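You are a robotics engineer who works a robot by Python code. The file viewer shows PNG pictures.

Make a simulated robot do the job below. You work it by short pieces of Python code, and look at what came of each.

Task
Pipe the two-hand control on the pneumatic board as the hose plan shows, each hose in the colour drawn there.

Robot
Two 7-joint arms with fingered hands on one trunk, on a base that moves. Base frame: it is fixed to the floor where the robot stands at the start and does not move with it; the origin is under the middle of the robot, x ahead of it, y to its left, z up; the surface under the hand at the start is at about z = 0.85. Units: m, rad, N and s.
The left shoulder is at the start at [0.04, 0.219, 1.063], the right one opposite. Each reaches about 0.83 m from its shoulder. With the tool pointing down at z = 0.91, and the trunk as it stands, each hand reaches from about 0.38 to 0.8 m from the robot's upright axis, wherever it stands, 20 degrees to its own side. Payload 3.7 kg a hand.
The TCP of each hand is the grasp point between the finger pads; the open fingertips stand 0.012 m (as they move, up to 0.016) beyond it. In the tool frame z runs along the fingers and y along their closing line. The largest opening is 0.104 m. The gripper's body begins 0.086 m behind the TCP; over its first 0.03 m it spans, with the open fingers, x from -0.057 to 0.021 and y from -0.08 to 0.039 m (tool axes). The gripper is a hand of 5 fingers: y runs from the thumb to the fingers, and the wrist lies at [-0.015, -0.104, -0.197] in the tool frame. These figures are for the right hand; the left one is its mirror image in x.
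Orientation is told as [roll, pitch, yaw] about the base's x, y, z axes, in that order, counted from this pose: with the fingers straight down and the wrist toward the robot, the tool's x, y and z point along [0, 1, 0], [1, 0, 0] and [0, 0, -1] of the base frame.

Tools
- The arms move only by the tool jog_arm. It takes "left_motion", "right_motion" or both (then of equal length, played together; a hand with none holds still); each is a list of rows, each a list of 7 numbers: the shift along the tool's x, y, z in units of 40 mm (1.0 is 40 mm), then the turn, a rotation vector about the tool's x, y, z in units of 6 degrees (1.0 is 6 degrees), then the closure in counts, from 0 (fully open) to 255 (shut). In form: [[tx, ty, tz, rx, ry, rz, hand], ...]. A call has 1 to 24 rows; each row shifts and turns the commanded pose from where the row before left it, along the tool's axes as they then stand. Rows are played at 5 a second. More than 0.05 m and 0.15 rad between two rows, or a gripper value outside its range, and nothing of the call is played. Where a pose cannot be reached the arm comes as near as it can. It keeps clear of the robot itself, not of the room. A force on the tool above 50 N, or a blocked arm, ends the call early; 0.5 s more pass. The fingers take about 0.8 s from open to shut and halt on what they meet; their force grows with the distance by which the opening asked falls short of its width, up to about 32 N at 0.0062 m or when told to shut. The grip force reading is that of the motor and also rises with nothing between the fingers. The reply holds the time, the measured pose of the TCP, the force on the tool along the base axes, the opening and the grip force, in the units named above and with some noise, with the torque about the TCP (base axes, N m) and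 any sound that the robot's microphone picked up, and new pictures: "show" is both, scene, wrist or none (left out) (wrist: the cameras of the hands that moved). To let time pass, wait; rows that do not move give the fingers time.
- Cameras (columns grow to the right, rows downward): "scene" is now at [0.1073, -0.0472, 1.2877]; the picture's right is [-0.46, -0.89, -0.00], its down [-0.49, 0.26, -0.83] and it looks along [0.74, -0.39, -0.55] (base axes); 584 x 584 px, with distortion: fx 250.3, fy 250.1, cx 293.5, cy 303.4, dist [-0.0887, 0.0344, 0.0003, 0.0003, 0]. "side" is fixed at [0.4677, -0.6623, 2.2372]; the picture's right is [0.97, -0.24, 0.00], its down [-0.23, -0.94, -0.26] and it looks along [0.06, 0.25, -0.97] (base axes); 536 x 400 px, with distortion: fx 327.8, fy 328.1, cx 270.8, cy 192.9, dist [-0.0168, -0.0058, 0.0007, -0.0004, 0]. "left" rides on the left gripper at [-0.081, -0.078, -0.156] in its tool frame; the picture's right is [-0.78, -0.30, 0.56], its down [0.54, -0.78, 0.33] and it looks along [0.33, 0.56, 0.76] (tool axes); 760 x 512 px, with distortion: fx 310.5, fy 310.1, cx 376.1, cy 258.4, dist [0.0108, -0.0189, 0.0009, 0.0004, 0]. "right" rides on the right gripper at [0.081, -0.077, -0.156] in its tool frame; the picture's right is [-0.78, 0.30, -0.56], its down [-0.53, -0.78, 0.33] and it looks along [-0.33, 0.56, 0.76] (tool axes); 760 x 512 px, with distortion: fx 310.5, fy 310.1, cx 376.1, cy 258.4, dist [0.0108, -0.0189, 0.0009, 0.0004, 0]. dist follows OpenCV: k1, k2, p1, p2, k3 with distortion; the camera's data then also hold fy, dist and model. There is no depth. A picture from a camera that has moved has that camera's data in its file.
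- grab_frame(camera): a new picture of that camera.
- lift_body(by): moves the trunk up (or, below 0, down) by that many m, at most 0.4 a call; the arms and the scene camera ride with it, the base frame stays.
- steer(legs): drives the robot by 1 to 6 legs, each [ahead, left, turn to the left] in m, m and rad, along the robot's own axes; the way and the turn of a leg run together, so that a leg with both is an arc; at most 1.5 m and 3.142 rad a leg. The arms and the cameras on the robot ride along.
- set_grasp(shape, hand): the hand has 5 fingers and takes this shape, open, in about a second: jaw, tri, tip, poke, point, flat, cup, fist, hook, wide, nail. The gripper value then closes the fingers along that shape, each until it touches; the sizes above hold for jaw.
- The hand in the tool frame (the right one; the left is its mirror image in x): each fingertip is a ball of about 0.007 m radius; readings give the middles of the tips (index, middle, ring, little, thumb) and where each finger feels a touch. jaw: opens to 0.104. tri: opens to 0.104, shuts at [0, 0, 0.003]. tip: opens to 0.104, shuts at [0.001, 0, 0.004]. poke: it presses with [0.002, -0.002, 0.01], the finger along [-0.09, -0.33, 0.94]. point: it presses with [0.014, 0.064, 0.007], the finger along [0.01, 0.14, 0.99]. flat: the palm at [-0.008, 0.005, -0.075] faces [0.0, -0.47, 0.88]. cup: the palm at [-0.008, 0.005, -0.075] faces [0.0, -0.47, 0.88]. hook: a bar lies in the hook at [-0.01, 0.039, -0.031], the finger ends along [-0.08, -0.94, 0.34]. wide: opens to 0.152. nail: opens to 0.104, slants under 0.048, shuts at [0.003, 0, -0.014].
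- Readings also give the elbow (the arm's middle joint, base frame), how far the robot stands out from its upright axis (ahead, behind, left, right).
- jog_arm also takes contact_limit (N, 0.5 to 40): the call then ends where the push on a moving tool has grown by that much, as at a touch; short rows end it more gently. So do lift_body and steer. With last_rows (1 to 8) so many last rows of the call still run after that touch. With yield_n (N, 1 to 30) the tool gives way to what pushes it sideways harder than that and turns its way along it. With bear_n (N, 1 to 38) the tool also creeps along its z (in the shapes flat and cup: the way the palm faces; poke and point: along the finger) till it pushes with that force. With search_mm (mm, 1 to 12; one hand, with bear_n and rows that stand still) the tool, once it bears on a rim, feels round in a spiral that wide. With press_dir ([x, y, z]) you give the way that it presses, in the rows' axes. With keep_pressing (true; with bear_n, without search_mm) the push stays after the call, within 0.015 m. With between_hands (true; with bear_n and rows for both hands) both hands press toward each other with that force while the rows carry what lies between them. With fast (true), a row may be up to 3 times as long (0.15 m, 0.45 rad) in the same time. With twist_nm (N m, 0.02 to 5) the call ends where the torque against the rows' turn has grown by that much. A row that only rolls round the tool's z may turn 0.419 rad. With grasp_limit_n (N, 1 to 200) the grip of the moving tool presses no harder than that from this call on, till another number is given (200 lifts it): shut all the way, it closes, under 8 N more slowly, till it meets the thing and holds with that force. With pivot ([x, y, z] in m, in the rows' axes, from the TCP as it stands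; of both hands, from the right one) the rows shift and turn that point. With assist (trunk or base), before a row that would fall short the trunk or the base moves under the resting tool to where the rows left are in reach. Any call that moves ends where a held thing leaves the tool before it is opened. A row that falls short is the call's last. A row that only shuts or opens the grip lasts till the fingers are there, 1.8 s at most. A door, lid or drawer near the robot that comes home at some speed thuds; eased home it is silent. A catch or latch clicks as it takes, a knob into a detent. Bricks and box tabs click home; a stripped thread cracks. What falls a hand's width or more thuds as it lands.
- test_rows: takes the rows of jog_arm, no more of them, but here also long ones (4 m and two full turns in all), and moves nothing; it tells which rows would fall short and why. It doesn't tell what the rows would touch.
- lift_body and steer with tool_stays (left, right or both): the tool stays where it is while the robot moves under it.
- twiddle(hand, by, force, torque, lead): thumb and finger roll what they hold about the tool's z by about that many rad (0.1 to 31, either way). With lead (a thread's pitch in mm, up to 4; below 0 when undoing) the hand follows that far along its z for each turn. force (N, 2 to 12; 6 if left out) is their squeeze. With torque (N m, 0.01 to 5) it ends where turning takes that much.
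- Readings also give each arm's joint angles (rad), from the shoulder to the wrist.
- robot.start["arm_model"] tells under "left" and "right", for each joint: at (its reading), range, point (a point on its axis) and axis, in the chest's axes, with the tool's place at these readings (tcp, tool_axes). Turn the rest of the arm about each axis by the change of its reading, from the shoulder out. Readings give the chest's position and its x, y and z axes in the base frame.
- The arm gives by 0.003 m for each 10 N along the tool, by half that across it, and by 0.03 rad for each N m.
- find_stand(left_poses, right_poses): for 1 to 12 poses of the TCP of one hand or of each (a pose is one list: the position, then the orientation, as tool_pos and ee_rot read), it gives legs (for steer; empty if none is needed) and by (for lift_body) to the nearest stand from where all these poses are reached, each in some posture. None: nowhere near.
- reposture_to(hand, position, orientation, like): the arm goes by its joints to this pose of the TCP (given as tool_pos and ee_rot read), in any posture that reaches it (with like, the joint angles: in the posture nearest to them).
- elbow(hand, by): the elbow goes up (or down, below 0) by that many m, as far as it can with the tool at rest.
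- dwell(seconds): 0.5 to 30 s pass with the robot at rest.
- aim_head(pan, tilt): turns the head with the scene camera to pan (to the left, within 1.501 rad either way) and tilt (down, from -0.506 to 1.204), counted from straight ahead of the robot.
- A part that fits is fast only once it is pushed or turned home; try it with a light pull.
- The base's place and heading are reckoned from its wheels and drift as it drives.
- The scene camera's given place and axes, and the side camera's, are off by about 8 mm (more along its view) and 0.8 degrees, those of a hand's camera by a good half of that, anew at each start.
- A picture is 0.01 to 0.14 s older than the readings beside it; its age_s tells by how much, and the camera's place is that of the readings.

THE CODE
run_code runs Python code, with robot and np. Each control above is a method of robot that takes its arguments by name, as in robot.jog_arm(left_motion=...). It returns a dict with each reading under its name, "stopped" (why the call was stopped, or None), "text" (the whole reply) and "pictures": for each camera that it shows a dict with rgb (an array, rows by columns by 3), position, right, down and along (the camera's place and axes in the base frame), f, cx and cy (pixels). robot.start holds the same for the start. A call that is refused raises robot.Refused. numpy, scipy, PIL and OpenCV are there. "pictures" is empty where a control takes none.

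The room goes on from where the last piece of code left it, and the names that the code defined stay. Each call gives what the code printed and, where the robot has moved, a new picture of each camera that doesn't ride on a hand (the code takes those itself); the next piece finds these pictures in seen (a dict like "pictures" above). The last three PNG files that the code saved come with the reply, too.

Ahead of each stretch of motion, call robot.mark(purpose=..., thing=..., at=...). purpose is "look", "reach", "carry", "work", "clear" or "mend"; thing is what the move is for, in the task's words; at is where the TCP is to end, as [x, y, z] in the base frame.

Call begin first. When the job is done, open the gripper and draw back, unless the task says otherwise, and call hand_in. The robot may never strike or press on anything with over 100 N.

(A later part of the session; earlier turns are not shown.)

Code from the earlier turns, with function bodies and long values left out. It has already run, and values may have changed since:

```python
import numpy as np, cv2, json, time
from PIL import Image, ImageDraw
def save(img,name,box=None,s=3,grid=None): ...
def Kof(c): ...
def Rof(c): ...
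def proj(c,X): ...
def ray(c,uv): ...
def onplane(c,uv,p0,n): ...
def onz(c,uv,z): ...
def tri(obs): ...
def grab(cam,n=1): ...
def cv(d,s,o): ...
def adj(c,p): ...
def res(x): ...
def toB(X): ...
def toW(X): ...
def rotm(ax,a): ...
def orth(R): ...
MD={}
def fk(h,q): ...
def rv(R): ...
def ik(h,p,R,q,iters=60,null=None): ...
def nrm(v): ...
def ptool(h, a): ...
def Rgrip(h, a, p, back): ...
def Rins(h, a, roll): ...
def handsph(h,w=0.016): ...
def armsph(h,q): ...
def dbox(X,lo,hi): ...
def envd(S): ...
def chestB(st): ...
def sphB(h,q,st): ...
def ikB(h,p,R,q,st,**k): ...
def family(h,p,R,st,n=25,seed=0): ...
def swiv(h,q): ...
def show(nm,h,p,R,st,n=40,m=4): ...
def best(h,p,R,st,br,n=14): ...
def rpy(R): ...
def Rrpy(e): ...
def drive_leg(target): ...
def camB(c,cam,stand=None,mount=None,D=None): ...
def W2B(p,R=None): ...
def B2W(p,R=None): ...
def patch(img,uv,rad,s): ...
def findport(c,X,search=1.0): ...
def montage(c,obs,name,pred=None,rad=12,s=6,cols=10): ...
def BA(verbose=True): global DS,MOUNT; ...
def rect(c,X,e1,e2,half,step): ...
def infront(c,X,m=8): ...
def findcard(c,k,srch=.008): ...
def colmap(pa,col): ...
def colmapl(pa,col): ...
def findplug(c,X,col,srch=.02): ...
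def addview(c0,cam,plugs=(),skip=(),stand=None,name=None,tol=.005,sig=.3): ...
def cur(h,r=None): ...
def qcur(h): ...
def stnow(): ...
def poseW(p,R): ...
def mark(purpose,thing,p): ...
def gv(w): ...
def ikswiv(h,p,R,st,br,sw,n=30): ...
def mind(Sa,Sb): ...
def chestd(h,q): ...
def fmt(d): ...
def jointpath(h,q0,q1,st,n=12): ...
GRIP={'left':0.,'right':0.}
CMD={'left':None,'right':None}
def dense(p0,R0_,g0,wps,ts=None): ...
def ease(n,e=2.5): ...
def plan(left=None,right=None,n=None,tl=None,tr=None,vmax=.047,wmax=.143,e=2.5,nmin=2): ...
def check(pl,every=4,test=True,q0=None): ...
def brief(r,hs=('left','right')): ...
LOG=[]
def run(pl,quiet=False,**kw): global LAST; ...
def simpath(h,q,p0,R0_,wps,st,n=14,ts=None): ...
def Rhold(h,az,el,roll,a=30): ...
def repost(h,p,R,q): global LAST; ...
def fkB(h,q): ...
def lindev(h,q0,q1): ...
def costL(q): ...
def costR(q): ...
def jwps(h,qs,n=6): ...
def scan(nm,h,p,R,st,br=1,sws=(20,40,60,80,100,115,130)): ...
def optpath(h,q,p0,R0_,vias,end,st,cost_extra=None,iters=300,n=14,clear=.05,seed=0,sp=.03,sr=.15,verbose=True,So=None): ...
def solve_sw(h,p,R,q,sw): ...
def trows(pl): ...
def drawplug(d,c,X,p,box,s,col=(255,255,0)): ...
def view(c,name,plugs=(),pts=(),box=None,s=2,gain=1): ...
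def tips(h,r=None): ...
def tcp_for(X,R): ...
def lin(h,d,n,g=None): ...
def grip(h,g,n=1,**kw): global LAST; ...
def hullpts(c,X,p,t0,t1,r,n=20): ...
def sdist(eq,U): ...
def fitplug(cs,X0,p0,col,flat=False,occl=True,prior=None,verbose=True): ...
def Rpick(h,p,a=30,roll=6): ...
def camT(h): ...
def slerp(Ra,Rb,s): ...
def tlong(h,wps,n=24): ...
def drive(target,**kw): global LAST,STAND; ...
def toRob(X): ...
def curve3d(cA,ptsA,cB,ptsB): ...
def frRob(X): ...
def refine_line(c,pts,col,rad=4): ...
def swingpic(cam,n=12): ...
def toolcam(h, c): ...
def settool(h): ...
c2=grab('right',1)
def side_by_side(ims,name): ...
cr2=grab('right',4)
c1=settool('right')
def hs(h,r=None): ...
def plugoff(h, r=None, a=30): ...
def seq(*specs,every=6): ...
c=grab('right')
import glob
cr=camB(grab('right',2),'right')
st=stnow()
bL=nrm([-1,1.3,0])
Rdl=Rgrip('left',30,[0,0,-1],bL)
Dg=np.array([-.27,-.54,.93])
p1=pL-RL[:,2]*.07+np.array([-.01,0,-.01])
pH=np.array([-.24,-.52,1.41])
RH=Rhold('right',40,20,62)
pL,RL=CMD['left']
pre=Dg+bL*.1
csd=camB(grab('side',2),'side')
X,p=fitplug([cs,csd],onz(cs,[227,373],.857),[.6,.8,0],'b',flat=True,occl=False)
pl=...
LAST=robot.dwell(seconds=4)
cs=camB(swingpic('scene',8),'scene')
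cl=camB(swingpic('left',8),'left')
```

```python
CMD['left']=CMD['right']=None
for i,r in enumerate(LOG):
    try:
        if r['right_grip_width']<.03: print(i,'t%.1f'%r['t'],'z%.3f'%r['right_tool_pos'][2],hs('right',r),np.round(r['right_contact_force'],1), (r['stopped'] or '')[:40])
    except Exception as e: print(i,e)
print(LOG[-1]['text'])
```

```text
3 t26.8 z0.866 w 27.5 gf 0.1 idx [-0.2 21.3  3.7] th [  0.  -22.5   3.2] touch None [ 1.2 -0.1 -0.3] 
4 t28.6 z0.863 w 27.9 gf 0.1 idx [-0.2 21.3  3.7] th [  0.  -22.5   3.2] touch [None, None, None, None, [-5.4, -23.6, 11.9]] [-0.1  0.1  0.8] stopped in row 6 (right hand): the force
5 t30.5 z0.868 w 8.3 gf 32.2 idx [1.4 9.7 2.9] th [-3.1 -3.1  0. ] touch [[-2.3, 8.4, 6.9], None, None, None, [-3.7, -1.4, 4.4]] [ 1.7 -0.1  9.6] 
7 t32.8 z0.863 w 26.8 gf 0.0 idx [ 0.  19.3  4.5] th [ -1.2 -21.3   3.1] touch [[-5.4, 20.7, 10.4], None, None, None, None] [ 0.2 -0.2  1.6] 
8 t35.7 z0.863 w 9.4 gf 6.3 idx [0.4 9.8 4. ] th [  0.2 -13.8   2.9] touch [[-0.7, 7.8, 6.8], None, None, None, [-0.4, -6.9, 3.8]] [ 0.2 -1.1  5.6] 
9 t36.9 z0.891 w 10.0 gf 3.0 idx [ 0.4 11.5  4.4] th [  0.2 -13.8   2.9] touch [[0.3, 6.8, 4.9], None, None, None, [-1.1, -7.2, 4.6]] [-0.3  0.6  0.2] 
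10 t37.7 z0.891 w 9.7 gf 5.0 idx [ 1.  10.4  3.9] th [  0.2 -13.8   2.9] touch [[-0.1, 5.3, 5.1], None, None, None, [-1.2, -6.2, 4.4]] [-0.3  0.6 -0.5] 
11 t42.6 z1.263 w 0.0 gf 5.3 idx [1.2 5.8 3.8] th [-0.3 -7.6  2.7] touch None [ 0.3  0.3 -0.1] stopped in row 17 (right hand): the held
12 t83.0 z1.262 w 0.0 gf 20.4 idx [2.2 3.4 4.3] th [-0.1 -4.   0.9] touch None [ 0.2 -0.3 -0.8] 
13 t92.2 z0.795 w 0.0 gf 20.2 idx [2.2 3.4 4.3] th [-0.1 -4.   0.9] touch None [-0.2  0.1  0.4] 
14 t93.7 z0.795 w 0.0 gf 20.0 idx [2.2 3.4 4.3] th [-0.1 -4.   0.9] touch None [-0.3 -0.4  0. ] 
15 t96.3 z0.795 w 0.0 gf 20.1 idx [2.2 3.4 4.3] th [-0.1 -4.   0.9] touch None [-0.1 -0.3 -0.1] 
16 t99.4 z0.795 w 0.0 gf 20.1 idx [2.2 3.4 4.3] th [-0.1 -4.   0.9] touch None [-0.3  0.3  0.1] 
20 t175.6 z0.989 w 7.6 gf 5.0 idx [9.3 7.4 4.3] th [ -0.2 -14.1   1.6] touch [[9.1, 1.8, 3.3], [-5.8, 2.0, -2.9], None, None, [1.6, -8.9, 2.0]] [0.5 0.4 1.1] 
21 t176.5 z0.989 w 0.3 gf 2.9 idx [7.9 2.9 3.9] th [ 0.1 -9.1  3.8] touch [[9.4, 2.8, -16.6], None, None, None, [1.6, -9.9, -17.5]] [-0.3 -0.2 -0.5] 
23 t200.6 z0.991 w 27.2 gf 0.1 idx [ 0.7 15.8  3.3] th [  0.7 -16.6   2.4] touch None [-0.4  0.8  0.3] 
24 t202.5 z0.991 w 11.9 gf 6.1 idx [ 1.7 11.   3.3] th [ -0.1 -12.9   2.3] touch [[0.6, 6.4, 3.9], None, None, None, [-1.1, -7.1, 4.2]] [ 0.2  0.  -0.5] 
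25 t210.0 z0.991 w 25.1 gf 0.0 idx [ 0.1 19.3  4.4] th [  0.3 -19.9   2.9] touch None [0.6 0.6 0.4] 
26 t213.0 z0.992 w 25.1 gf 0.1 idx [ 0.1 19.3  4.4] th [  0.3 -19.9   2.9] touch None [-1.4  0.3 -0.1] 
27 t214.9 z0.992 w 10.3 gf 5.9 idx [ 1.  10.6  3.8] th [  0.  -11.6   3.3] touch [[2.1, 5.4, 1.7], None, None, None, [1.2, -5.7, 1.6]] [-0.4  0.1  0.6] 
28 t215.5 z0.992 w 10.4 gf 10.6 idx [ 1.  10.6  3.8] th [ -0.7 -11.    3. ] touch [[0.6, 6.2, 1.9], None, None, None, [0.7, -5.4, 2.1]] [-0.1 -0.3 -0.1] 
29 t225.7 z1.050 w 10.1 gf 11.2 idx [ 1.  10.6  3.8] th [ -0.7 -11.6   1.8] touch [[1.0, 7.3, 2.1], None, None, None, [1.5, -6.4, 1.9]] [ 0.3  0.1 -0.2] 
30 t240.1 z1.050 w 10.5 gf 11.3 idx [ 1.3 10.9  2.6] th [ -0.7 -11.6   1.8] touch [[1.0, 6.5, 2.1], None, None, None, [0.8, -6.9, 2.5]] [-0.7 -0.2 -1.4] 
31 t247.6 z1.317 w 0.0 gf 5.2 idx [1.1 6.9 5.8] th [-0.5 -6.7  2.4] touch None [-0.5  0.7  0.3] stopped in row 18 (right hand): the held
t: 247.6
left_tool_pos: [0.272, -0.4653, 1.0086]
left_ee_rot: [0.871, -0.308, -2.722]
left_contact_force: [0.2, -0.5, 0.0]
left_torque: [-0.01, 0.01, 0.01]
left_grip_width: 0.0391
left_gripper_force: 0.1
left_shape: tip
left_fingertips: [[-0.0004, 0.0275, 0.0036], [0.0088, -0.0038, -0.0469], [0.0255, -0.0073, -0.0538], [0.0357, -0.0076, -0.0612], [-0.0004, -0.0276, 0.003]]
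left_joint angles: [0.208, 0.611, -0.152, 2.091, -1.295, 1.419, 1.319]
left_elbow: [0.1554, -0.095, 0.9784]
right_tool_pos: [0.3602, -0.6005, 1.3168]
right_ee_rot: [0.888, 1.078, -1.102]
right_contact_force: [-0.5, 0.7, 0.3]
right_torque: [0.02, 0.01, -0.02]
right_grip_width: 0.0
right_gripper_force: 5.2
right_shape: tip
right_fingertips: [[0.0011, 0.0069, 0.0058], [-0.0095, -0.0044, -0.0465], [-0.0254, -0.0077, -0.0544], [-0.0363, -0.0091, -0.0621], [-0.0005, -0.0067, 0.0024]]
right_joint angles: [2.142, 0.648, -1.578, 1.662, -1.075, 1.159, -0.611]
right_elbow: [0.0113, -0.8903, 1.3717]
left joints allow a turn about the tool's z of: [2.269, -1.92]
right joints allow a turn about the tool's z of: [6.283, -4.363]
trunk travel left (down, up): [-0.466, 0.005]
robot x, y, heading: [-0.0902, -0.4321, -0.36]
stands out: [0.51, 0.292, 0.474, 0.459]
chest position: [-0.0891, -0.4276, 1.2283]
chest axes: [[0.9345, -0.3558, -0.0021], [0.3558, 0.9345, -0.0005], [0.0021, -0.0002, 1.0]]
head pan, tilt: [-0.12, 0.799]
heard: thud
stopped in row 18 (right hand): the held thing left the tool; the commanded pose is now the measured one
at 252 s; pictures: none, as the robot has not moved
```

```python
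found=[]
def walk(name,v,d=0):
    if isinstance(v,dict):
        if 'rgb' in v and 'position' in v:
            t=v.get('raw',{}).get('t') if isinstance(v.get('raw'),dict) else None
            found.append((name,v,t)); return
        if d<3:
            for k,x in v.items(): walk(name+'.'+str(k),x,d+1)
    elif isinstance(v,(list,tuple)) and d<2 and len(v)<60:
        for i,x in enumerate(v): walk(name+'[%d]'%i,x,d+1)
for k,v in list(globals().items()):
    if k not in ('found','VIEWS','__builtins__'): walk(k,v)
for n,v,t in found:
    if np.shape(v['rgb'])[1]==760: print(n,t,np.round(v['position'],3),[k for k in v if k not in('rgb','position','right','down','along','f','fy','cx','cy','dist','model')])
print(sorted(glob.glob('*.png')))
```

```text
P.right None [ 0.262 -0.274  1.497] ['age_s']
P.left None [ 0.348 -0.113  1.422] ['age_s']
C0.left None [ 0.348 -0.113  1.422] ['age_s', 'raw']
C0.right None [ 0.262 -0.274  1.497] ['age_s', 'raw']
CA0.left None [ 0.347 -0.112  1.42 ] ['age_s', 'raw']
CA0.right None [ 0.261 -0.275  1.497] ['age_s', 'raw']
c None [ 0.369 -0.733  1.202] ['age_s', 'raw']
cr None [-0.181 -0.638  1.201] ['age_s', 'raw']
c_ None [ 0.215 -0.716  1.004] ['age_s', 'raw']
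C1.left None [ 0.434 -0.094  1.591] ['age_s', 'raw']
C1.right None [ 0.319 -0.234  1.665] ['age_s', 'raw']
refl None [-0.423 -0.067  1.42 ] ['age_s', 'raw']
refr None [-0.445 -0.249  1.497] ['age_s', 'raw']
C2.left None [0.607 0.169 1.273] ['age_s', 'raw']
cb None [-0.332 -0.677  1.004] ['age_s', 'raw']
cpre None [0.406 0.184 1.094] ['age_s', 'raw']
cl None [-0.428 -0.244  1.021] ['age_s', 'raw']
cl1 None [ 0.059 -0.114  0.537] ['age_s', 'raw']
L_ None [-0.653 -0.2    0.909] ['age_s', 'raw']
cl2 None [ 0.086 -0.164  0.381] ['age_s', 'raw']
cl3 None [ 0.069 -0.15   0.335] ['age_s', 'raw']
cl4 None [ 0.082 -0.154  0.444] ['age_s', 'raw']
fr[0] None [ 0.084 -0.155  0.91 ] ['age_s', 'raw']
fr[1] None [ 0.084 -0.155  0.911] ['age_s', 'raw']
fr[2] None [ 0.084 -0.155  0.911] ['age_s', 'raw']
fr[3] None [ 0.084 -0.155  0.911] ['age_s', 'raw']
fr[4] None [ 0.084 -0.155  0.911] ['age_s', 'raw']
fr[5] None [ 0.084 -0.155  0.911] ['age_s', 'raw']
fr[6] None [ 0.084 -0.155  0.911] ['age_s', 'raw']
fr[7] None [ 0.084 -0.155  0.911] ['age_s', 'raw']
fr[8] None [ 0.084 -0.155  0.911] ['age_s', 'raw']
fr[9] None [ 0.084 -0.155  0.911] ['age_s', 'raw']
fr[10] None [ 0.084 -0.155  0.911] ['age_s', 'raw']
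fr[11] None [ 0.084 -0.155  0.911] ['age_s', 'raw']
R_c None [-0.395 -0.741  1.01 ] ['age_s', 'raw']
cr2 None [ 0.19  -0.737  0.996] ['age_s', 'raw']
R_c2 None [-0.348 -0.705  0.995] ['age_s', 'raw']
c1 None [ 0.215 -0.716  1.004] ['age_s', 'raw']
c2 None [ 0.219 -0.71   0.995] ['age_s', 'raw']
cc[0] None [ 0.218 -0.713  1.006] ['age_s', 'raw']
cc[1] None [ 0.218 -0.713  1.006] ['age_s', 'raw']
cc[2] None [ 0.218 -0.713  1.006] ['age_s', 'raw']
cc[3] None [ 0.218 -0.713  1.006] ['age_s', 'raw']
['a.png', 'b.png', 'c.png', 'd.png']
at 252 s; pictures: none, as the robot has not moved
```

```python
ims=[view(x,None,box=(310,260,430,360),s=5,gain=1.6) for x in (c2,c,cr)]
crn=grab('right',2); ims2=[view(x,None,box=(310,260,430,360),s=5,gain=1.6) for x in (c1,cr2,crn)]
Image.fromarray(np.vstack([np.hstack([np.array(i) for i in ims]),np.hstack([np.array(i) for i in ims2])])).save('a.png')
for x in (c2,c,cr,c1,cr2): print(x['raw'].get('t'), x['raw']['text'][:80].replace('\n',' '))
cs=camB(grab('scene',3),'scene'); cl=camB(grab('left',3),'left'); csd=camB(grab('side',3),'side'); crn=camB(crn,'right')
XA=tri([(cs,[233,366.5]),(cl,[602,474])]); XB=tri([(cs,[262,373]),(cl,[547,384])]); print(XA,XB)
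XA,pA=fitplug([cs,cl],XA,[0,1,0],'b',occl=False); XB,pB_=fitplug([cs,cl],XB,[-.5,.8,0],'b',occl=False)
side_by_side([view(cs,None,plugs=[(XA,pA),(XB,pB_)],box=(210,320,350,420),s=6),view(cl,None,plugs=[(XA,pA),(XB,pB_)],box=(440,312,680,512),s=3)],'b.png')
view(crn,'c.png',s=1.5)
```

```text
None taken
None taken
None taken
None taken
None taken
[-0.267 -0.412  0.861] [-0.288 -0.485  0.856]
plug [-265.5 -417.7  858.6] [-0.336  0.867  0.367] rms 0.21
plug [-287.3 -486.2  863.1] [-0.594  0.775  0.216] rms 0.32
at 252 s; pictures: a.png, b.png, c.png
```

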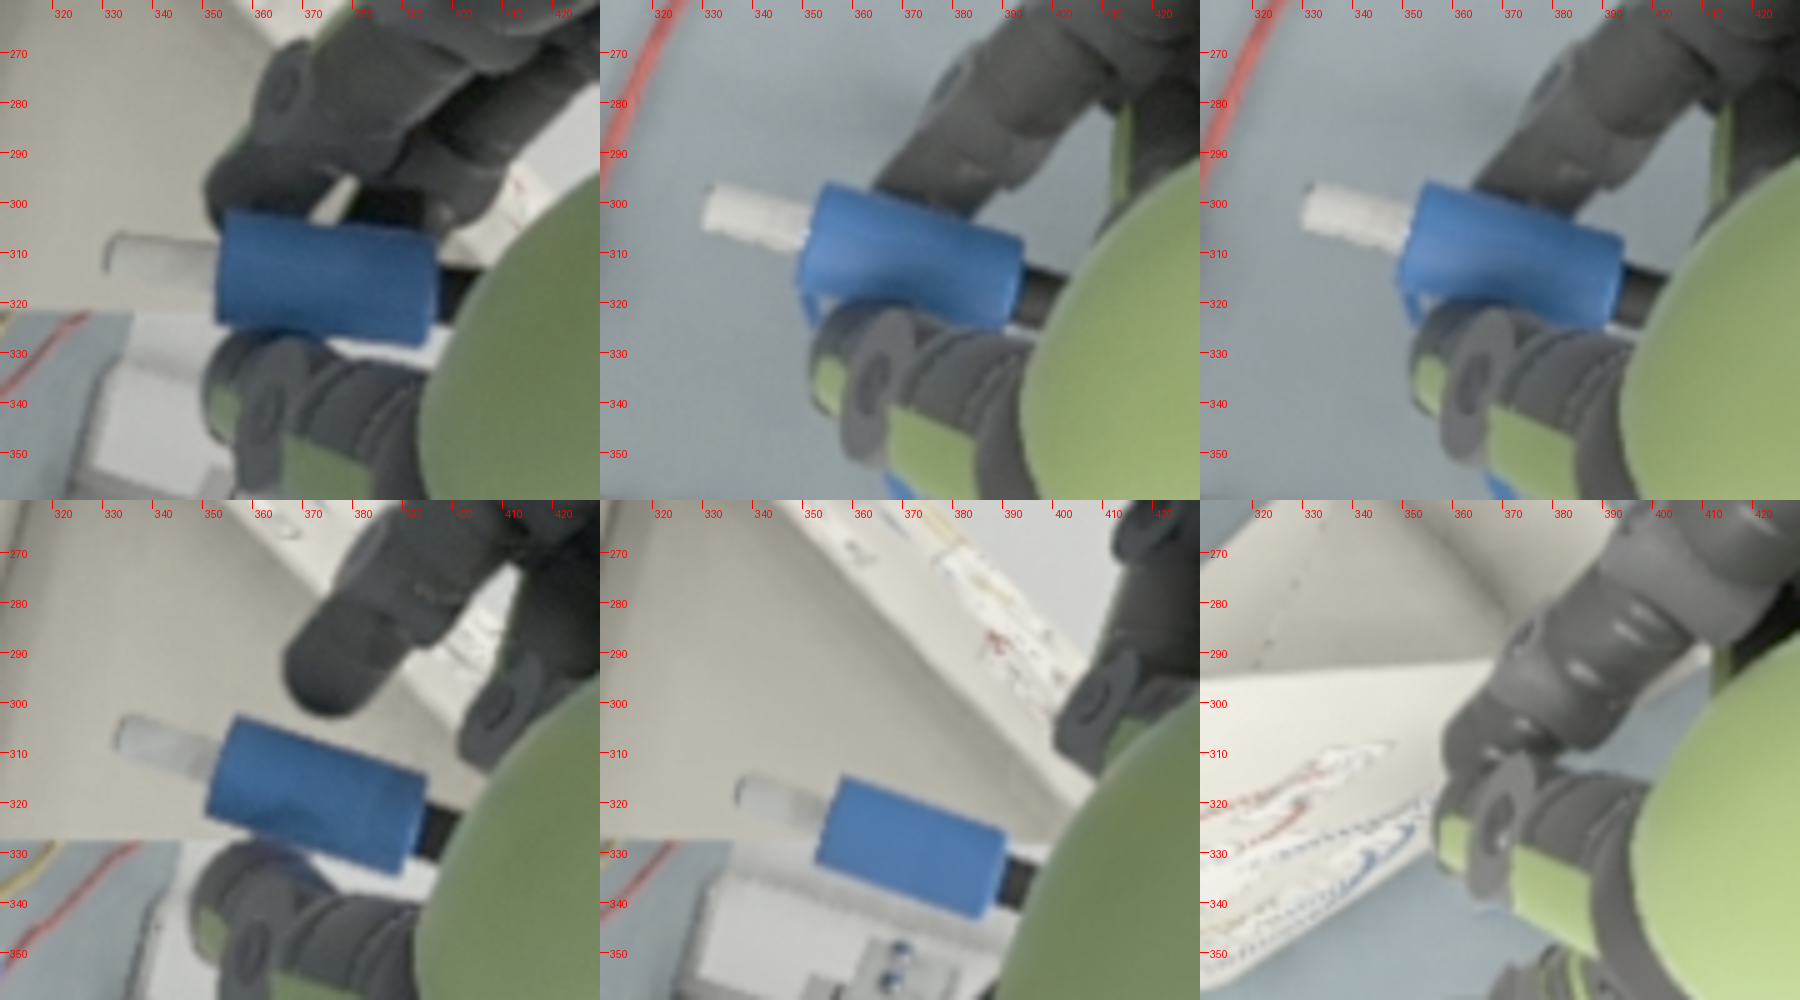

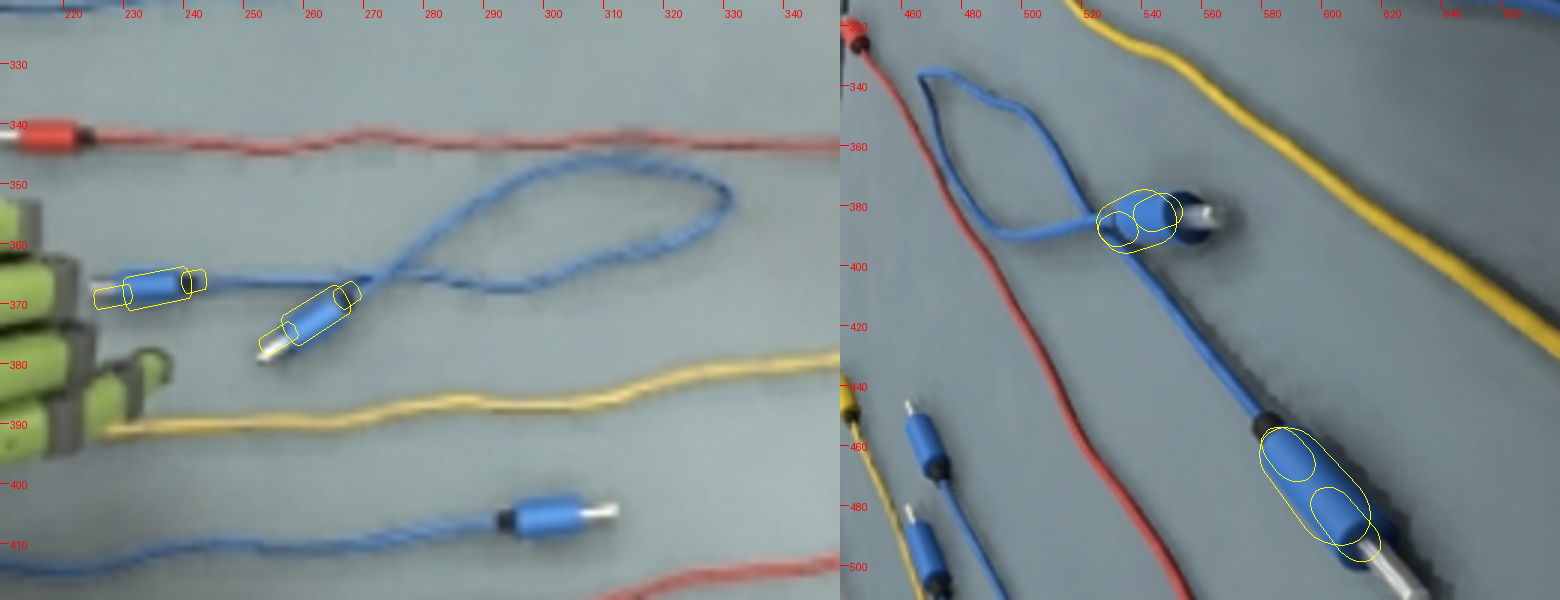

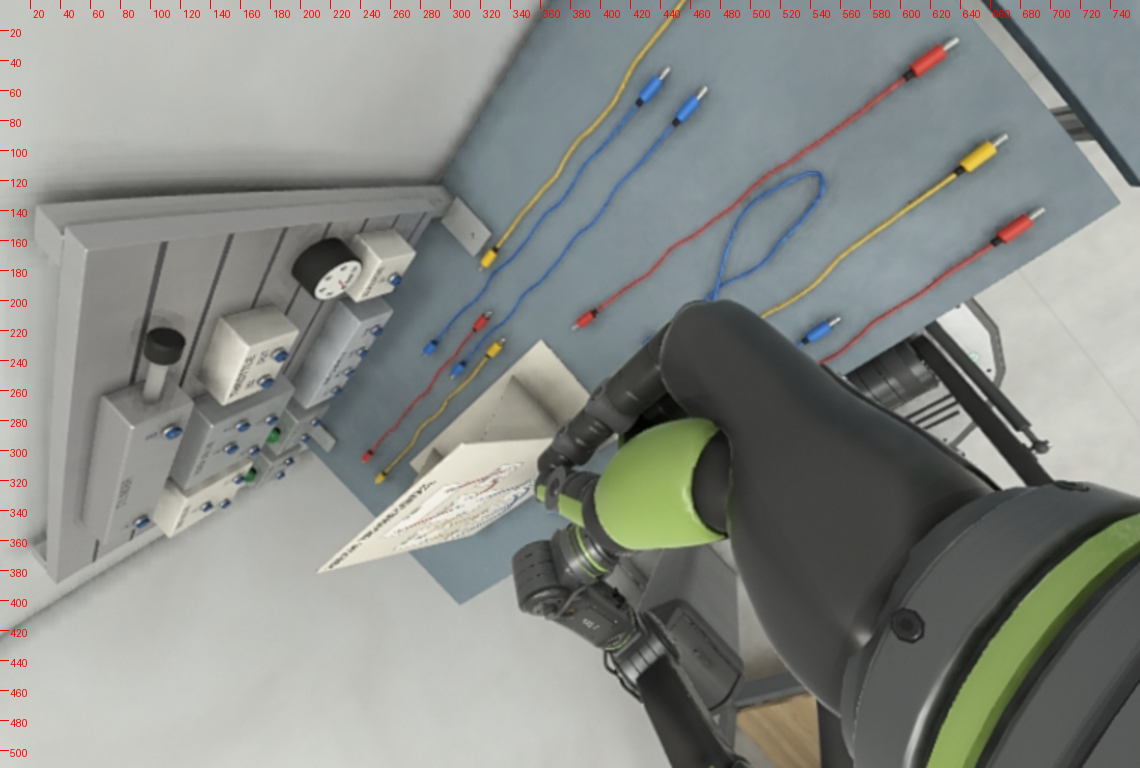

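```python
for i,r in enumerate(LOG):
    print(i,'t%.1f'%r['t'],'L z%.2f'%r['left_tool_pos'][2],r['left_contact_force'],'w%.0f'%(r['left_grip_width']*1000),' R z%.2f'%r['right_tool_pos'][2],r['right_contact_force'],'w%.0f'%(r['right_grip_width']*1000),[k for k in r if 'mean' in k])
print([ (k,LAST[k]) for k in LAST if 'force' in k])
XA,pA=fitplug([cs,cl],onz(cl,[602,474],.857),[0,1,0],'b',occl=False,flat=True)
XB,pB_=fitplug([cs,cl],[-.290,-.483,.858],[-.7,.7,-.05],'b',occl=False,prior=lambda X,p:[p[2]*20])
side_by_side([view(cs,None,plugs=[(XA,pA),(XB,pB_)],box=(210,320,350,420),s=6),view(cl,None,plugs=[(XA,pA),(XB,pB_)],box=(440,312,680,512),s=3)],'b.png')
```

```text
0 t13.3 L z1.44 [0.1, 0.3, 0.1] w59  R z1.51 [0.0, -0.1, 0.5] w104 []
1 t17.9 L z1.44 [0.3, -0.2, -0.3] w59  R z1.16 [0.5, 0.0, 0.4] w34 []
2 t25.3 L z1.44 [-0.3, -0.6, -0.3] w59  R z0.92 [-0.2, 0.0, -0.2] w33 []
3 t26.8 L z1.44 [0.7, -0.4, 0.4] w59  R z0.87 [1.2, -0.1, -0.3] w28 []
4 t28.6 L z1.44 [-0.2, 0.1, 0.4] w59  R z0.86 [-0.1, 0.1, 0.8] w28 []
5 t30.5 L z1.44 [-0.1, -0.2, -0.2] w59  R z0.87 [1.7, -0.1, 9.6] w8 ['left_mean force', 'right_mean force']
6 t31.4 L z1.44 [-0.5, -0.2, -0.1] w59  R z0.87 [1.1, -0.1, 0.1] w33 []
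7 t32.8 L z1.44 [-0.2, 0.6, 0.1] w59  R z0.86 [0.2, -0.2, 1.6] w27 []
8 t35.7 L z1.44 [0.8, 0.6, -0.1] w59  R z0.86 [0.2, -1.1, 5.6] w9 ['left_mean force', 'right_mean force']
9 t36.9 L z1.44 [0.2, 0.6, -0.2] w59  R z0.89 [-0.3, 0.6, 0.2] w10 []
10 t37.7 L z1.44 [0.2, 0.8, 0.0] w59  R z0.89 [-0.3, 0.6, -0.5] w10 ['left_mean force', 'right_mean force']
11 t42.6 L z1.07 [-1.1, -0.7, 0.4] w59  R z1.26 [0.3, 0.3, -0.1] w0 []
12 t83.0 L z0.78 [0.4, -0.8, -0.6] w50  R z1.26 [0.2, -0.3, -0.8] w0 []
13 t92.2 L z0.21 [-0.2, 0.7, 0.7] w46  R z0.80 [-0.2, 0.1, 0.4] w0 []
14 t93.7 L z0.16 [0.3, 0.0, 0.2] w46  R z0.80 [-0.3, -0.4, 0.0] w0 []
15 t96.3 L z0.16 [-0.6, 0.9, 0.7] w0  R z0.80 [-0.1, -0.3, -0.1] w0 ['left_mean force', 'right_mean force']
16 t99.4 L z0.27 [0.6, 0.3, 0.9] w0  R z0.80 [-0.3, 0.3, 0.1] w0 []
17 t137.5 L z1.20 [-0.1, 0.4, 0.7] w0  R z1.00 [-0.1, -0.3, -0.4] w51 []
18 t172.0 L z1.20 [0.0, -0.3, -0.1] w0  R z0.99 [-0.3, 0.4, -0.2] w45 []
19 t173.5 L z1.20 [0.4, -0.2, -0.4] w0  R z0.99 [-0.6, 0.1, -0.7] w37 []
20 t175.6 L z1.20 [-0.5, -0.4, -0.9] w0  R z0.99 [0.5, 0.4, 1.1] w8 ['left_mean force', 'right_mean force']
21 t176.5 L z1.20 [0.0, 0.2, -0.1] w0  R z0.99 [-0.3, -0.2, -0.5] w0 ['left_mean force', 'right_mean force']
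22 t187.1 L z1.20 [0.3, -0.5, 0.7] w0  R z0.99 [0.4, 0.3, 0.0] w49 []
23 t200.6 L z1.20 [0.0, -0.3, -0.7] w0  R z0.99 [-0.4, 0.8, 0.3] w27 []
24 t202.5 L z1.20 [0.6, -0.4, 0.4] w0  R z0.99 [0.2, 0.0, -0.5] w12 ['left_mean force', 'right_mean force']
25 t210.0 L z1.20 [-0.4, 0.6, 0.6] w0  R z0.99 [0.6, 0.6, 0.4] w25 ['left_mean force', 'right_mean force']
26 t213.0 L z1.20 [1.0, 0.2, 0.2] w0  R z0.99 [-1.4, 0.3, -0.1] w25 []
27 t214.9 L z1.20 [0.8, 0.7, -0.9] w0  R z0.99 [-0.4, 0.1, 0.6] w10 ['left_mean force', 'right_mean force']
28 t215.5 L z1.20 [0.5, -0.3, -0.6] w0  R z0.99 [-0.1, -0.3, -0.1] w10 ['left_mean force', 'right_mean force']
29 t225.7 L z1.07 [0.3, -0.1, 0.4] w0  R z1.05 [0.3, 0.1, -0.2] w10 []
30 t240.1 L z1.11 [0.7, 0.1, 0.0] w49  R z1.05 [-0.7, -0.2, -1.4] w10 []
31 t247.6 L z1.01 [0.2, -0.5, 0.0] w39  R z1.32 [-0.5, 0.7, 0.3] w0 []
[('left_contact_force', [0.3, 0.4, -0.3]), ('left_mean force', [-0.03, -0.07, -0.05]), ('left_gripper_force', 0.1), ('right_contact_force', [-0.4, -0.3, 0.5]), ('right_mean force', [0.05, 0.02, -0.05]), ('right_gripper_force', 10.5)]
plug [-263.8 -418.8  857. ] [-0.023  1.     0.001] rms 0.34
plug [-287.1 -486.7  862.9] [-0.611  0.782  0.124] rms 0.34
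at 252 s; pictures: b.png
```

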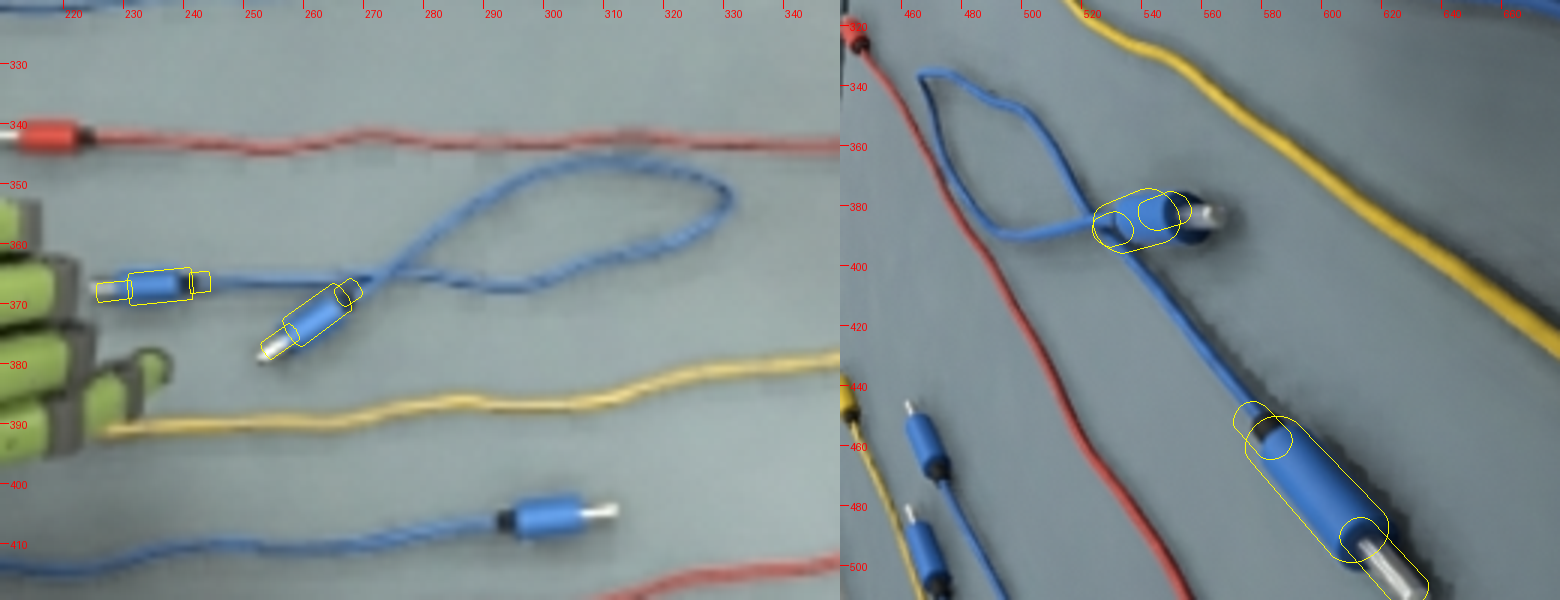

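```python
for i,r in enumerate(LOG):
    if 'left_mean force' in r: print(i,r['left_mean force'],r['right_mean force'])
L=np.array([r['left_contact_force'] for r in LOG]); print(L[17:30].mean(0),L[17:30].std(0)/np.sqrt(13),L[:15].mean(0))
print(LAST['text'])
```

```text
5 [0.13, 0.06, 0.07] [-0.08, 0.63, 3.19]
8 [0.36, 0.02, 0.02] [0.67, -0.23, 3.93]
10 [0.07, -0.08, -0.12] [0.14, 0.13, -0.1]
15 [-0.21, -0.12, -0.1] [-0.07, -0.01, -0.14]
20 [-0.24, 0.15, -0.29] [-0.03, 0.02, 0.07]
21 [0.01, -0.03, -0.62] [0.3, 0.07, 0.11]
24 [-0.06, -0.13, -0.35] [0.01, 0.03, -0.02]
25 [0.09, 0.07, -0.57] [0.02, 0.01, 0.09]
27 [-0.27, -0.02, -0.37] [-0.02, -0.14, -0.06]
28 [-0.05, 0.46, -0.48] [0.04, 0.05, 0.03]
[ 0.223 -0.031 -0.054] [0.118 0.108 0.16 ] [0.027 0.04  0.033]
t: 251.6
left_tool_pos: [0.2719, -0.4655, 1.0087]
left_ee_rot: [0.871, -0.308, -2.722]
left_contact_force: [0.3, 0.4, -0.3]
left_mean force: [-0.03, -0.07, -0.05]
left_torque: [0.0, 0.02, -0.01]
left_grip_width: 0.0391
left_gripper_force: 0.1
left_shape: tip
left_fingertips: [[-0.0004, 0.0275, 0.0036], [0.0088, -0.0038, -0.0469], [0.0255, -0.0073, -0.0538], [0.0357, -0.0076, -0.0612], [-0.0004, -0.0276, 0.003]]
left_joint angles: [0.208, 0.611, -0.152, 2.091, -1.295, 1.419, 1.319]
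left_elbow: [0.1554, -0.095, 0.9784]
right_tool_pos: [0.3599, -0.6009, 1.3166]
right_ee_rot: [0.886, 1.078, -1.104]
right_contact_force: [-0.4, -0.3, 0.5]
right_mean force: [0.05, 0.02, -0.05]
right_torque: [0.01, 0.01, 0.0]
right_grip_width: 0.0
right_gripper_force: 10.5
right_shape: tip
right_fingertips: [[0.0021, 0.0041, 0.0041], [-0.0076, -0.0021, -0.0592], [-0.0246, -0.0043, -0.066], [-0.0366, -0.0053, -0.0708], [-0.0015, -0.0044, 0.0035]]
right_joint angles: [2.142, 0.648, -1.58, 1.662, -1.077, 1.159, -0.611]
right_elbow: [0.0113, -0.8903, 1.3717]
trunk travel left (down, up): [-0.466, 0.005]
robot x, y, heading: [-0.0902, -0.4321, -0.36]
stands out: [0.51, 0.293, 0.474, 0.459]
chest position: [-0.0893, -0.4278, 1.2283]
chest axes: [[0.9345, -0.3559, -0.002], [0.3559, 0.9345, -0.0003], [0.0019, -0.0004, 1.0]]
head pan, tilt: [-0.12, 0.799]
at 252 s; pictures: none, as the robot has not moved
```

```python
for i in (9,11,28,29,30,31):
    R=Rrpy(LOG[i]['right_ee_rot']); g=R.T@[0,0,-1]; pt=ptool('right',30); dn=np.array([-.5,0,.866])
    print(i,'g along plug %.2f, y %.2f, outward %.2f'%(g@pt,g[1],g@dn))
print(np.round(robot.start['right_fingertips'],4))
cs=camB(grab('scene',4),'scene')
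view(cs,'a.png',box=(235,120,345,210),s=10,gain=1.8)
cl=grab('left',3); view(cl,'b.png',box=(320,240,440,380),s=7,gain=2)
```

```text
9 g along plug -0.00, y 0.10, outward 0.99
11 g along plug -0.34, y 0.72, outward 0.61
28 g along plug 1.00, y -0.02, outward 0.05
29 g along plug 0.25, y 0.83, outward 0.49
30 g along plug 0.25, y 0.83, outward 0.49
31 g along plug -0.17, y 0.88, outward 0.44
[[ 0.006  0.058  0.003]
 [-0.012  0.059  0.004]
 [-0.028  0.06   0.   ]
 [-0.043  0.057 -0.02 ]
 [-0.    -0.059  0.002]]
at 252 s; pictures: a.png, b.png
```

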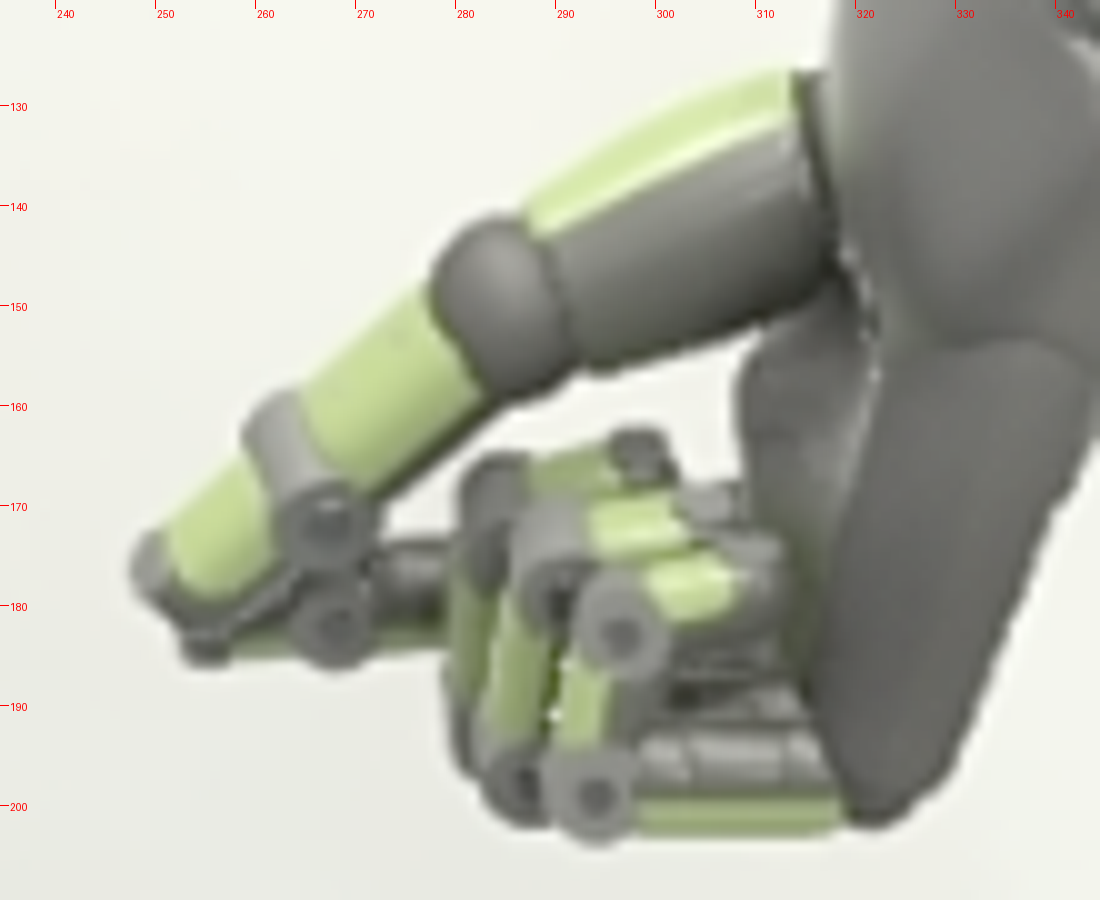

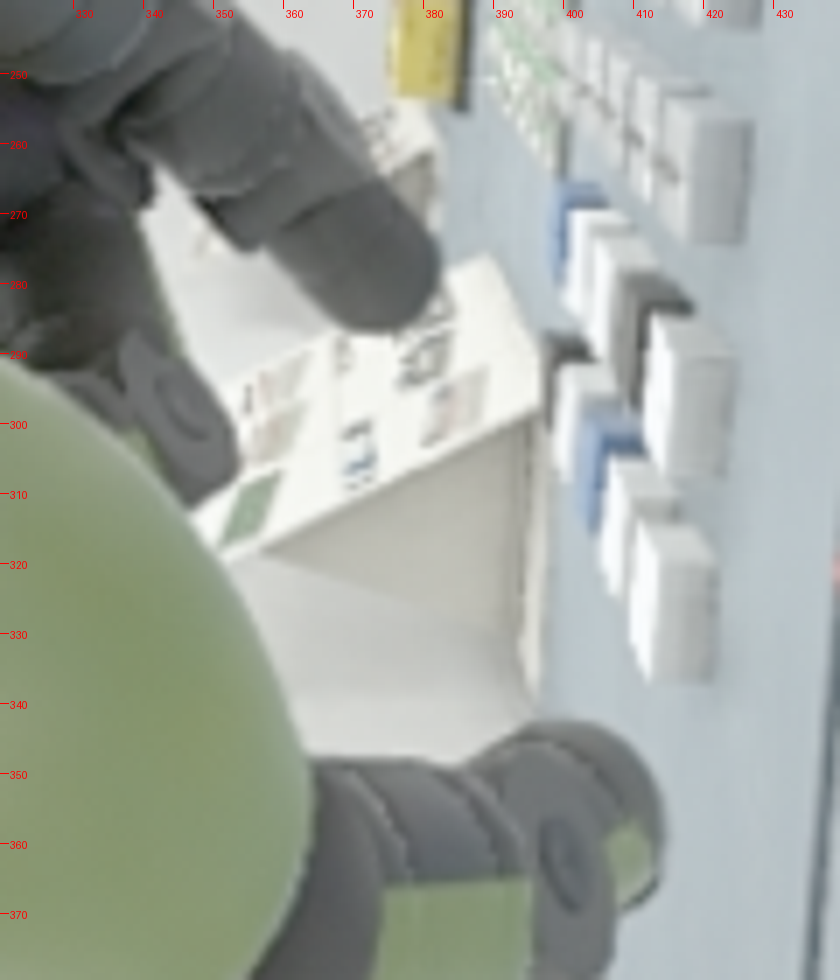

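```python
csd=camB(grab('side',4),'side')
XB,pB_=fitplug([cs,camB(cl,'left'),csd],[-.290,-.483,.858],[-.7,.7,-.05],'b',occl=False)
clB=camB(cl,'left')
# nipple tip and boot by hand
print(tri([(cs,[253.3,378.6]),(clB,[566.5,384])]), tri([(cs,[267.5,368.5]),(clB,[528,385])]))
side_by_side([view(cs,None,plugs=[(XB,pB_)],box=(240,355,290,390),s=16),view(clB,None,plugs=[(XB,pB_)],box=(510,360,590,416),s=10)],'b.png')
Rp=Rpick('right',[-.68,.73,0],30,3)
scan('pick','right',tcp_for(XB,Rp),Rp,st)
for az,el in ((90,60),(60,60),(30,60),(60,45)):
    scan('hold %d %d'%(az,el),'right',[-.27,-.54,1.43],Rhold('right',az,el,0),st,sws=(20,50,80,110))
```

```text
plug [-287.3 -485.9  863.2] [-0.598  0.769  0.226] rms 0.31
[-0.301 -0.463  0.856] [-0.279 -0.5    0.863]
pick right
    40 [ 0.58  0.34 -0.77  1.6  -2.06  1.17 -2.98] card 0.187 chest 0.10
    60 [ 0.8   0.48 -1.11  1.6  -1.88  0.93 -2.87] card 0.187 chest 0.13
    79 [ 1.05  0.54 -1.48  1.6  -1.71  0.69 -2.79] card 0.187 chest 0.15
   100 [ 1.33  0.52 -1.87  1.6  -1.48  0.43 -2.78] card 0.187 chest 0.15
   115 [ 1.51  0.44 -2.15  1.6  -1.16  0.23 -2.93] card 0.187 chest 0.15
   117 [ 1.54  0.42 -2.19  1.6  -1.08  0.21 -2.98] card 0.187 chest 0.15
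hold 90 60 right
    21 [ 1.19  0.31 -0.21  2.04 -2.05  1.33 -1.36] wall 0.343 chest 0.13
    51 [ 1.38  0.7  -0.61  2.04 -1.88  0.9  -1.17] wall 0.343 chest 0.18
    80 [ 1.89  0.96 -1.29  2.04 -1.78  0.47 -0.98] wall 0.343 chest 0.20
   110 [ 2.59  0.89 -2.16  2.04 -2.79  0.04  0.29] wall 0.343 chest 0.19
hold 60 60 right
    20 [ 1.23  0.   -0.29  2.27 -2.84  1.82 -1.21] wall 0.359 chest 0.10
    50 [ 1.43  0.41 -0.59  2.27 -2.59  1.62 -0.76] wall 0.359 chest 0.10
    81 [ 1.84  0.73 -1.08  2.27 -2.44  1.32 -0.36] wall 0.359 chest 0.11
   109 [ 2.43  0.8  -1.75  2.27 -2.41  1.01  0.02] wall 0.359 chest 0.11
hold 30 60 right
   106 [ 2.13  0.38 -1.35  2.17 -2.49  1.99 -0.03] board 0.366 chest 0.04
   110 [ 2.19  0.39 -1.42  2.17 -2.44  1.94  0.02] board 0.366 chest 0.04
hold 60 45 right
    30 [ 1.44  0.11 -0.35  2.13 -2.61  1.99 -1.2 ] wall 0.360 chest 0.09
    50 [ 1.57  0.36 -0.56  2.13 -2.38  1.8  -0.94] wall 0.360 chest 0.09
    81 [ 1.95  0.68 -1.06  2.13 -2.13  1.42 -0.63] wall 0.360 chest 0.10
   111 [ 2.53  0.76 -1.73  2.13 -1.99  1.   -0.4 ] wall 0.360 chest 0.10
at 252 s; pictures: b.png
```

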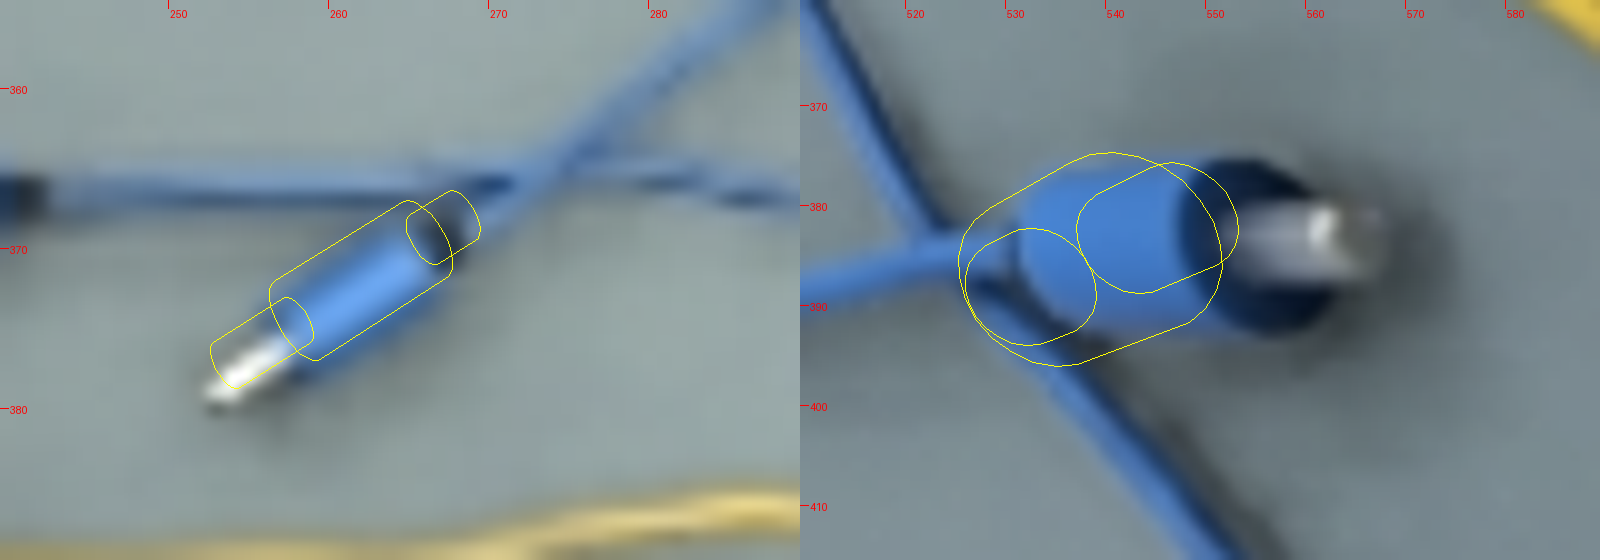

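```python
RBODY=.0066
Xn=tri([(cs,[253.3,378.6]),(clB,[565,383.5])]); Xr=tri([(cs,[266,369.7]),(clB,[535,384.5])]); pB_=nrm(Xn-Xr); XB=Xr+pB_*.013; print(XB,pB_,np.linalg.norm(Xn-Xr),np.degrees(np.arctan2(pB_[1],pB_[0])))
side_by_side([view(cs,None,plugs=[(XB,pB_)],box=(240,355,290,390),s=16),view(clB,None,plugs=[(XB,pB_)],box=(510,360,590,416),s=10)],'b.png')
ph=nrm([pB_[0],pB_[1],0]); Rp=Rpick('right',ph,26,3)
CMD['right']=cur('right'); p0,R0_=CMD['right']; GRIP['right']=255
pre=tcp_for(XB,Rp)+[0,0,.045]
pl=plan(right=[(np.array([-.26,-.52,1.1]),slerp(R0_,Rp,.65),gv(.028)),(pre,Rp,gv(.028))]); Q=check(pl,3); print(MD['right']['rng'])
```

```text
[-0.288 -0.485  0.859] [-0.524  0.848 -0.076] 0.038811985200052676 121.72152149007157
rows 16
   3 r [-0.24 -0.52  1.28] [ 2.06  0.68 -1.57  1.71 -1.14  1.11 -0.86] sw 94
   6 r [-0.25 -0.52  1.22] [ 1.93  0.72 -1.59  1.8  -1.27  1.01 -1.23] sw 94
   9 r [-0.26 -0.52  1.13] [ 1.79  0.73 -1.65  1.88 -1.44  0.88 -1.59] sw 95
   12 r [-0.27 -0.51  1.03] [ 1.63  0.7  -1.75  1.9  -1.68  0.71 -1.88] sw 97
   15 r [-0.29 -0.49  0.92] [ 1.45  0.57 -1.87  1.83 -2.04  0.55 -2.  ] sw 100
   16 r [-0.29 -0.49  0.91] [ 1.43  0.55 -1.88  1.82 -2.07  0.53 -2.01] sw 100
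right card 0.186 gus 0.235 board 0.289 table 0.046 wall 0.300 other 0.068 chest 0.159 -err -0.000 lim 0.610
['every row is in reach']
[[-1.152  2.967]
 [-0.401  2.566]
 [-2.566  2.566]
 [ 0.035  2.513]
 [-2.862  2.862]
 [-2.007  2.007]
 [-3.002  3.002]]
at 252 s; pictures: scene, side, b.png
```

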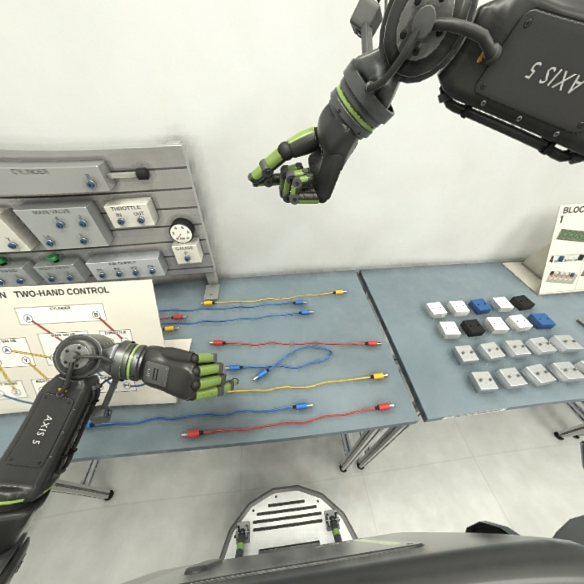

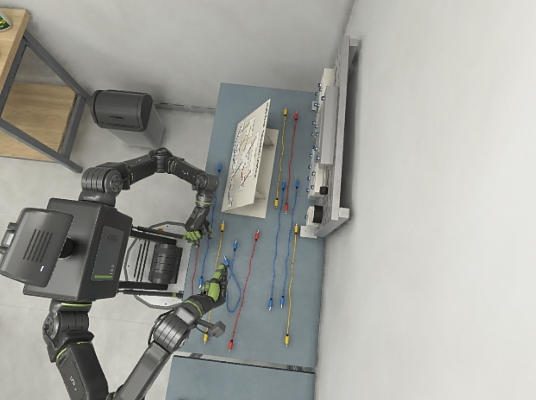

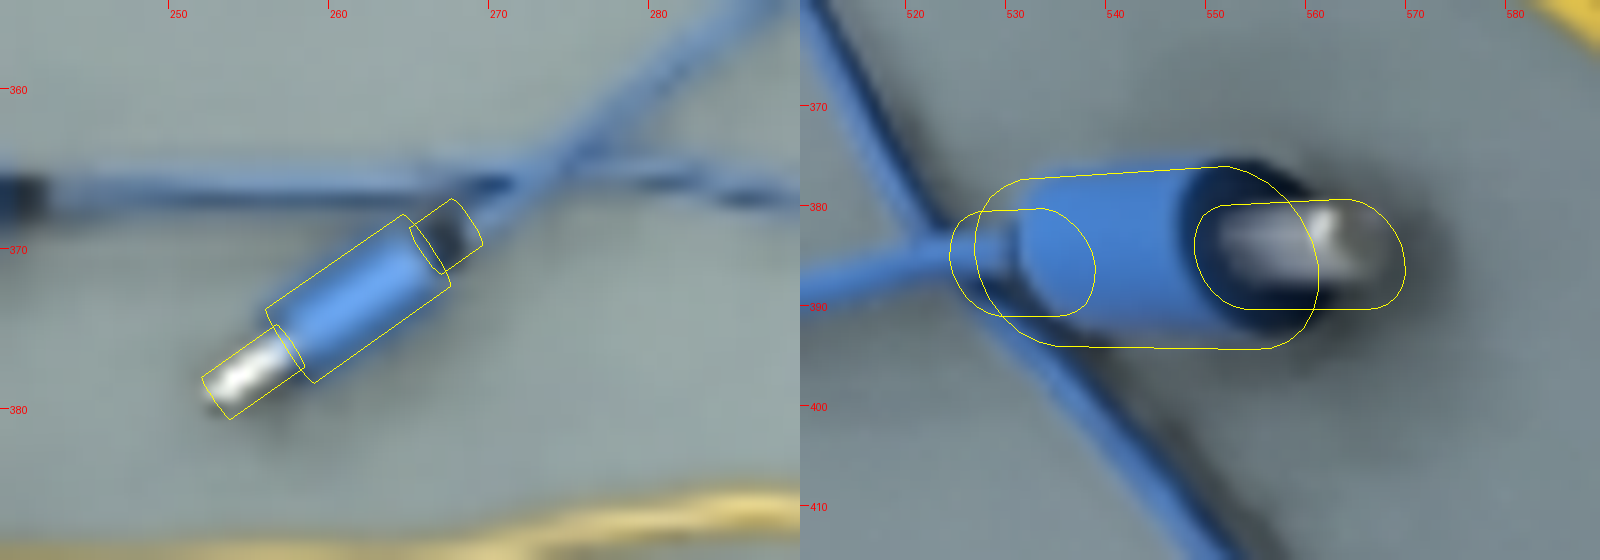

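```python
mark('mend','blue hose',pre)
run(pl)
cr=settool('right'); cr=camB(grab('right',2),'right'); print('toolcam-cur',(CMD['right'][0]-cur('right')[0])*1000)
cl=camB(grab('left',2),'left'); cs=camB(grab('scene',2),'scene')
X1,p1=fitplug([cr],XB,pB_,'b',prior=lambda X,p:[(X[2]-.8572)*3000,(p[2]+.05)*40])
T=tips('right')
side_by_side([view(cr,None,plugs=[(X1,p1)],pts=[T[0],T[4]],box=(300,260,460,400),s=5,gain=1.4),view(cl,None,plugs=[(X1,p1)],pts=[T[0],T[4]],box=(440,310,600,450),s=5,gain=1.4)],'a.png')
print(hs('right'))
```

```text
! right joints allow a turn about the tool's z of: [5.76, -0.175]
r p [-289.8 -485.9  907.6] F [-0.8  0.2  0.7] T [-0.04  0.01  0.01] w 0.0287 gf 0 q [ 1.43  0.55 -1.87  1.83 -2.09  0.55 -2.01] sw 99 dev [-2.8  0.5  0.1] 0.2deg
toolcam-cur [ 1.004 -0.562  0.904]
plug [-286.2 -481.9  857.2] [-0.545  0.837 -0.048] rms 0.14
w 28.7 gf 0.0 idx [ 0.1 19.9  3.8] th [  0.  -21.5   2.3] touch None
at 255 s; pictures: scene, side, a.png
```

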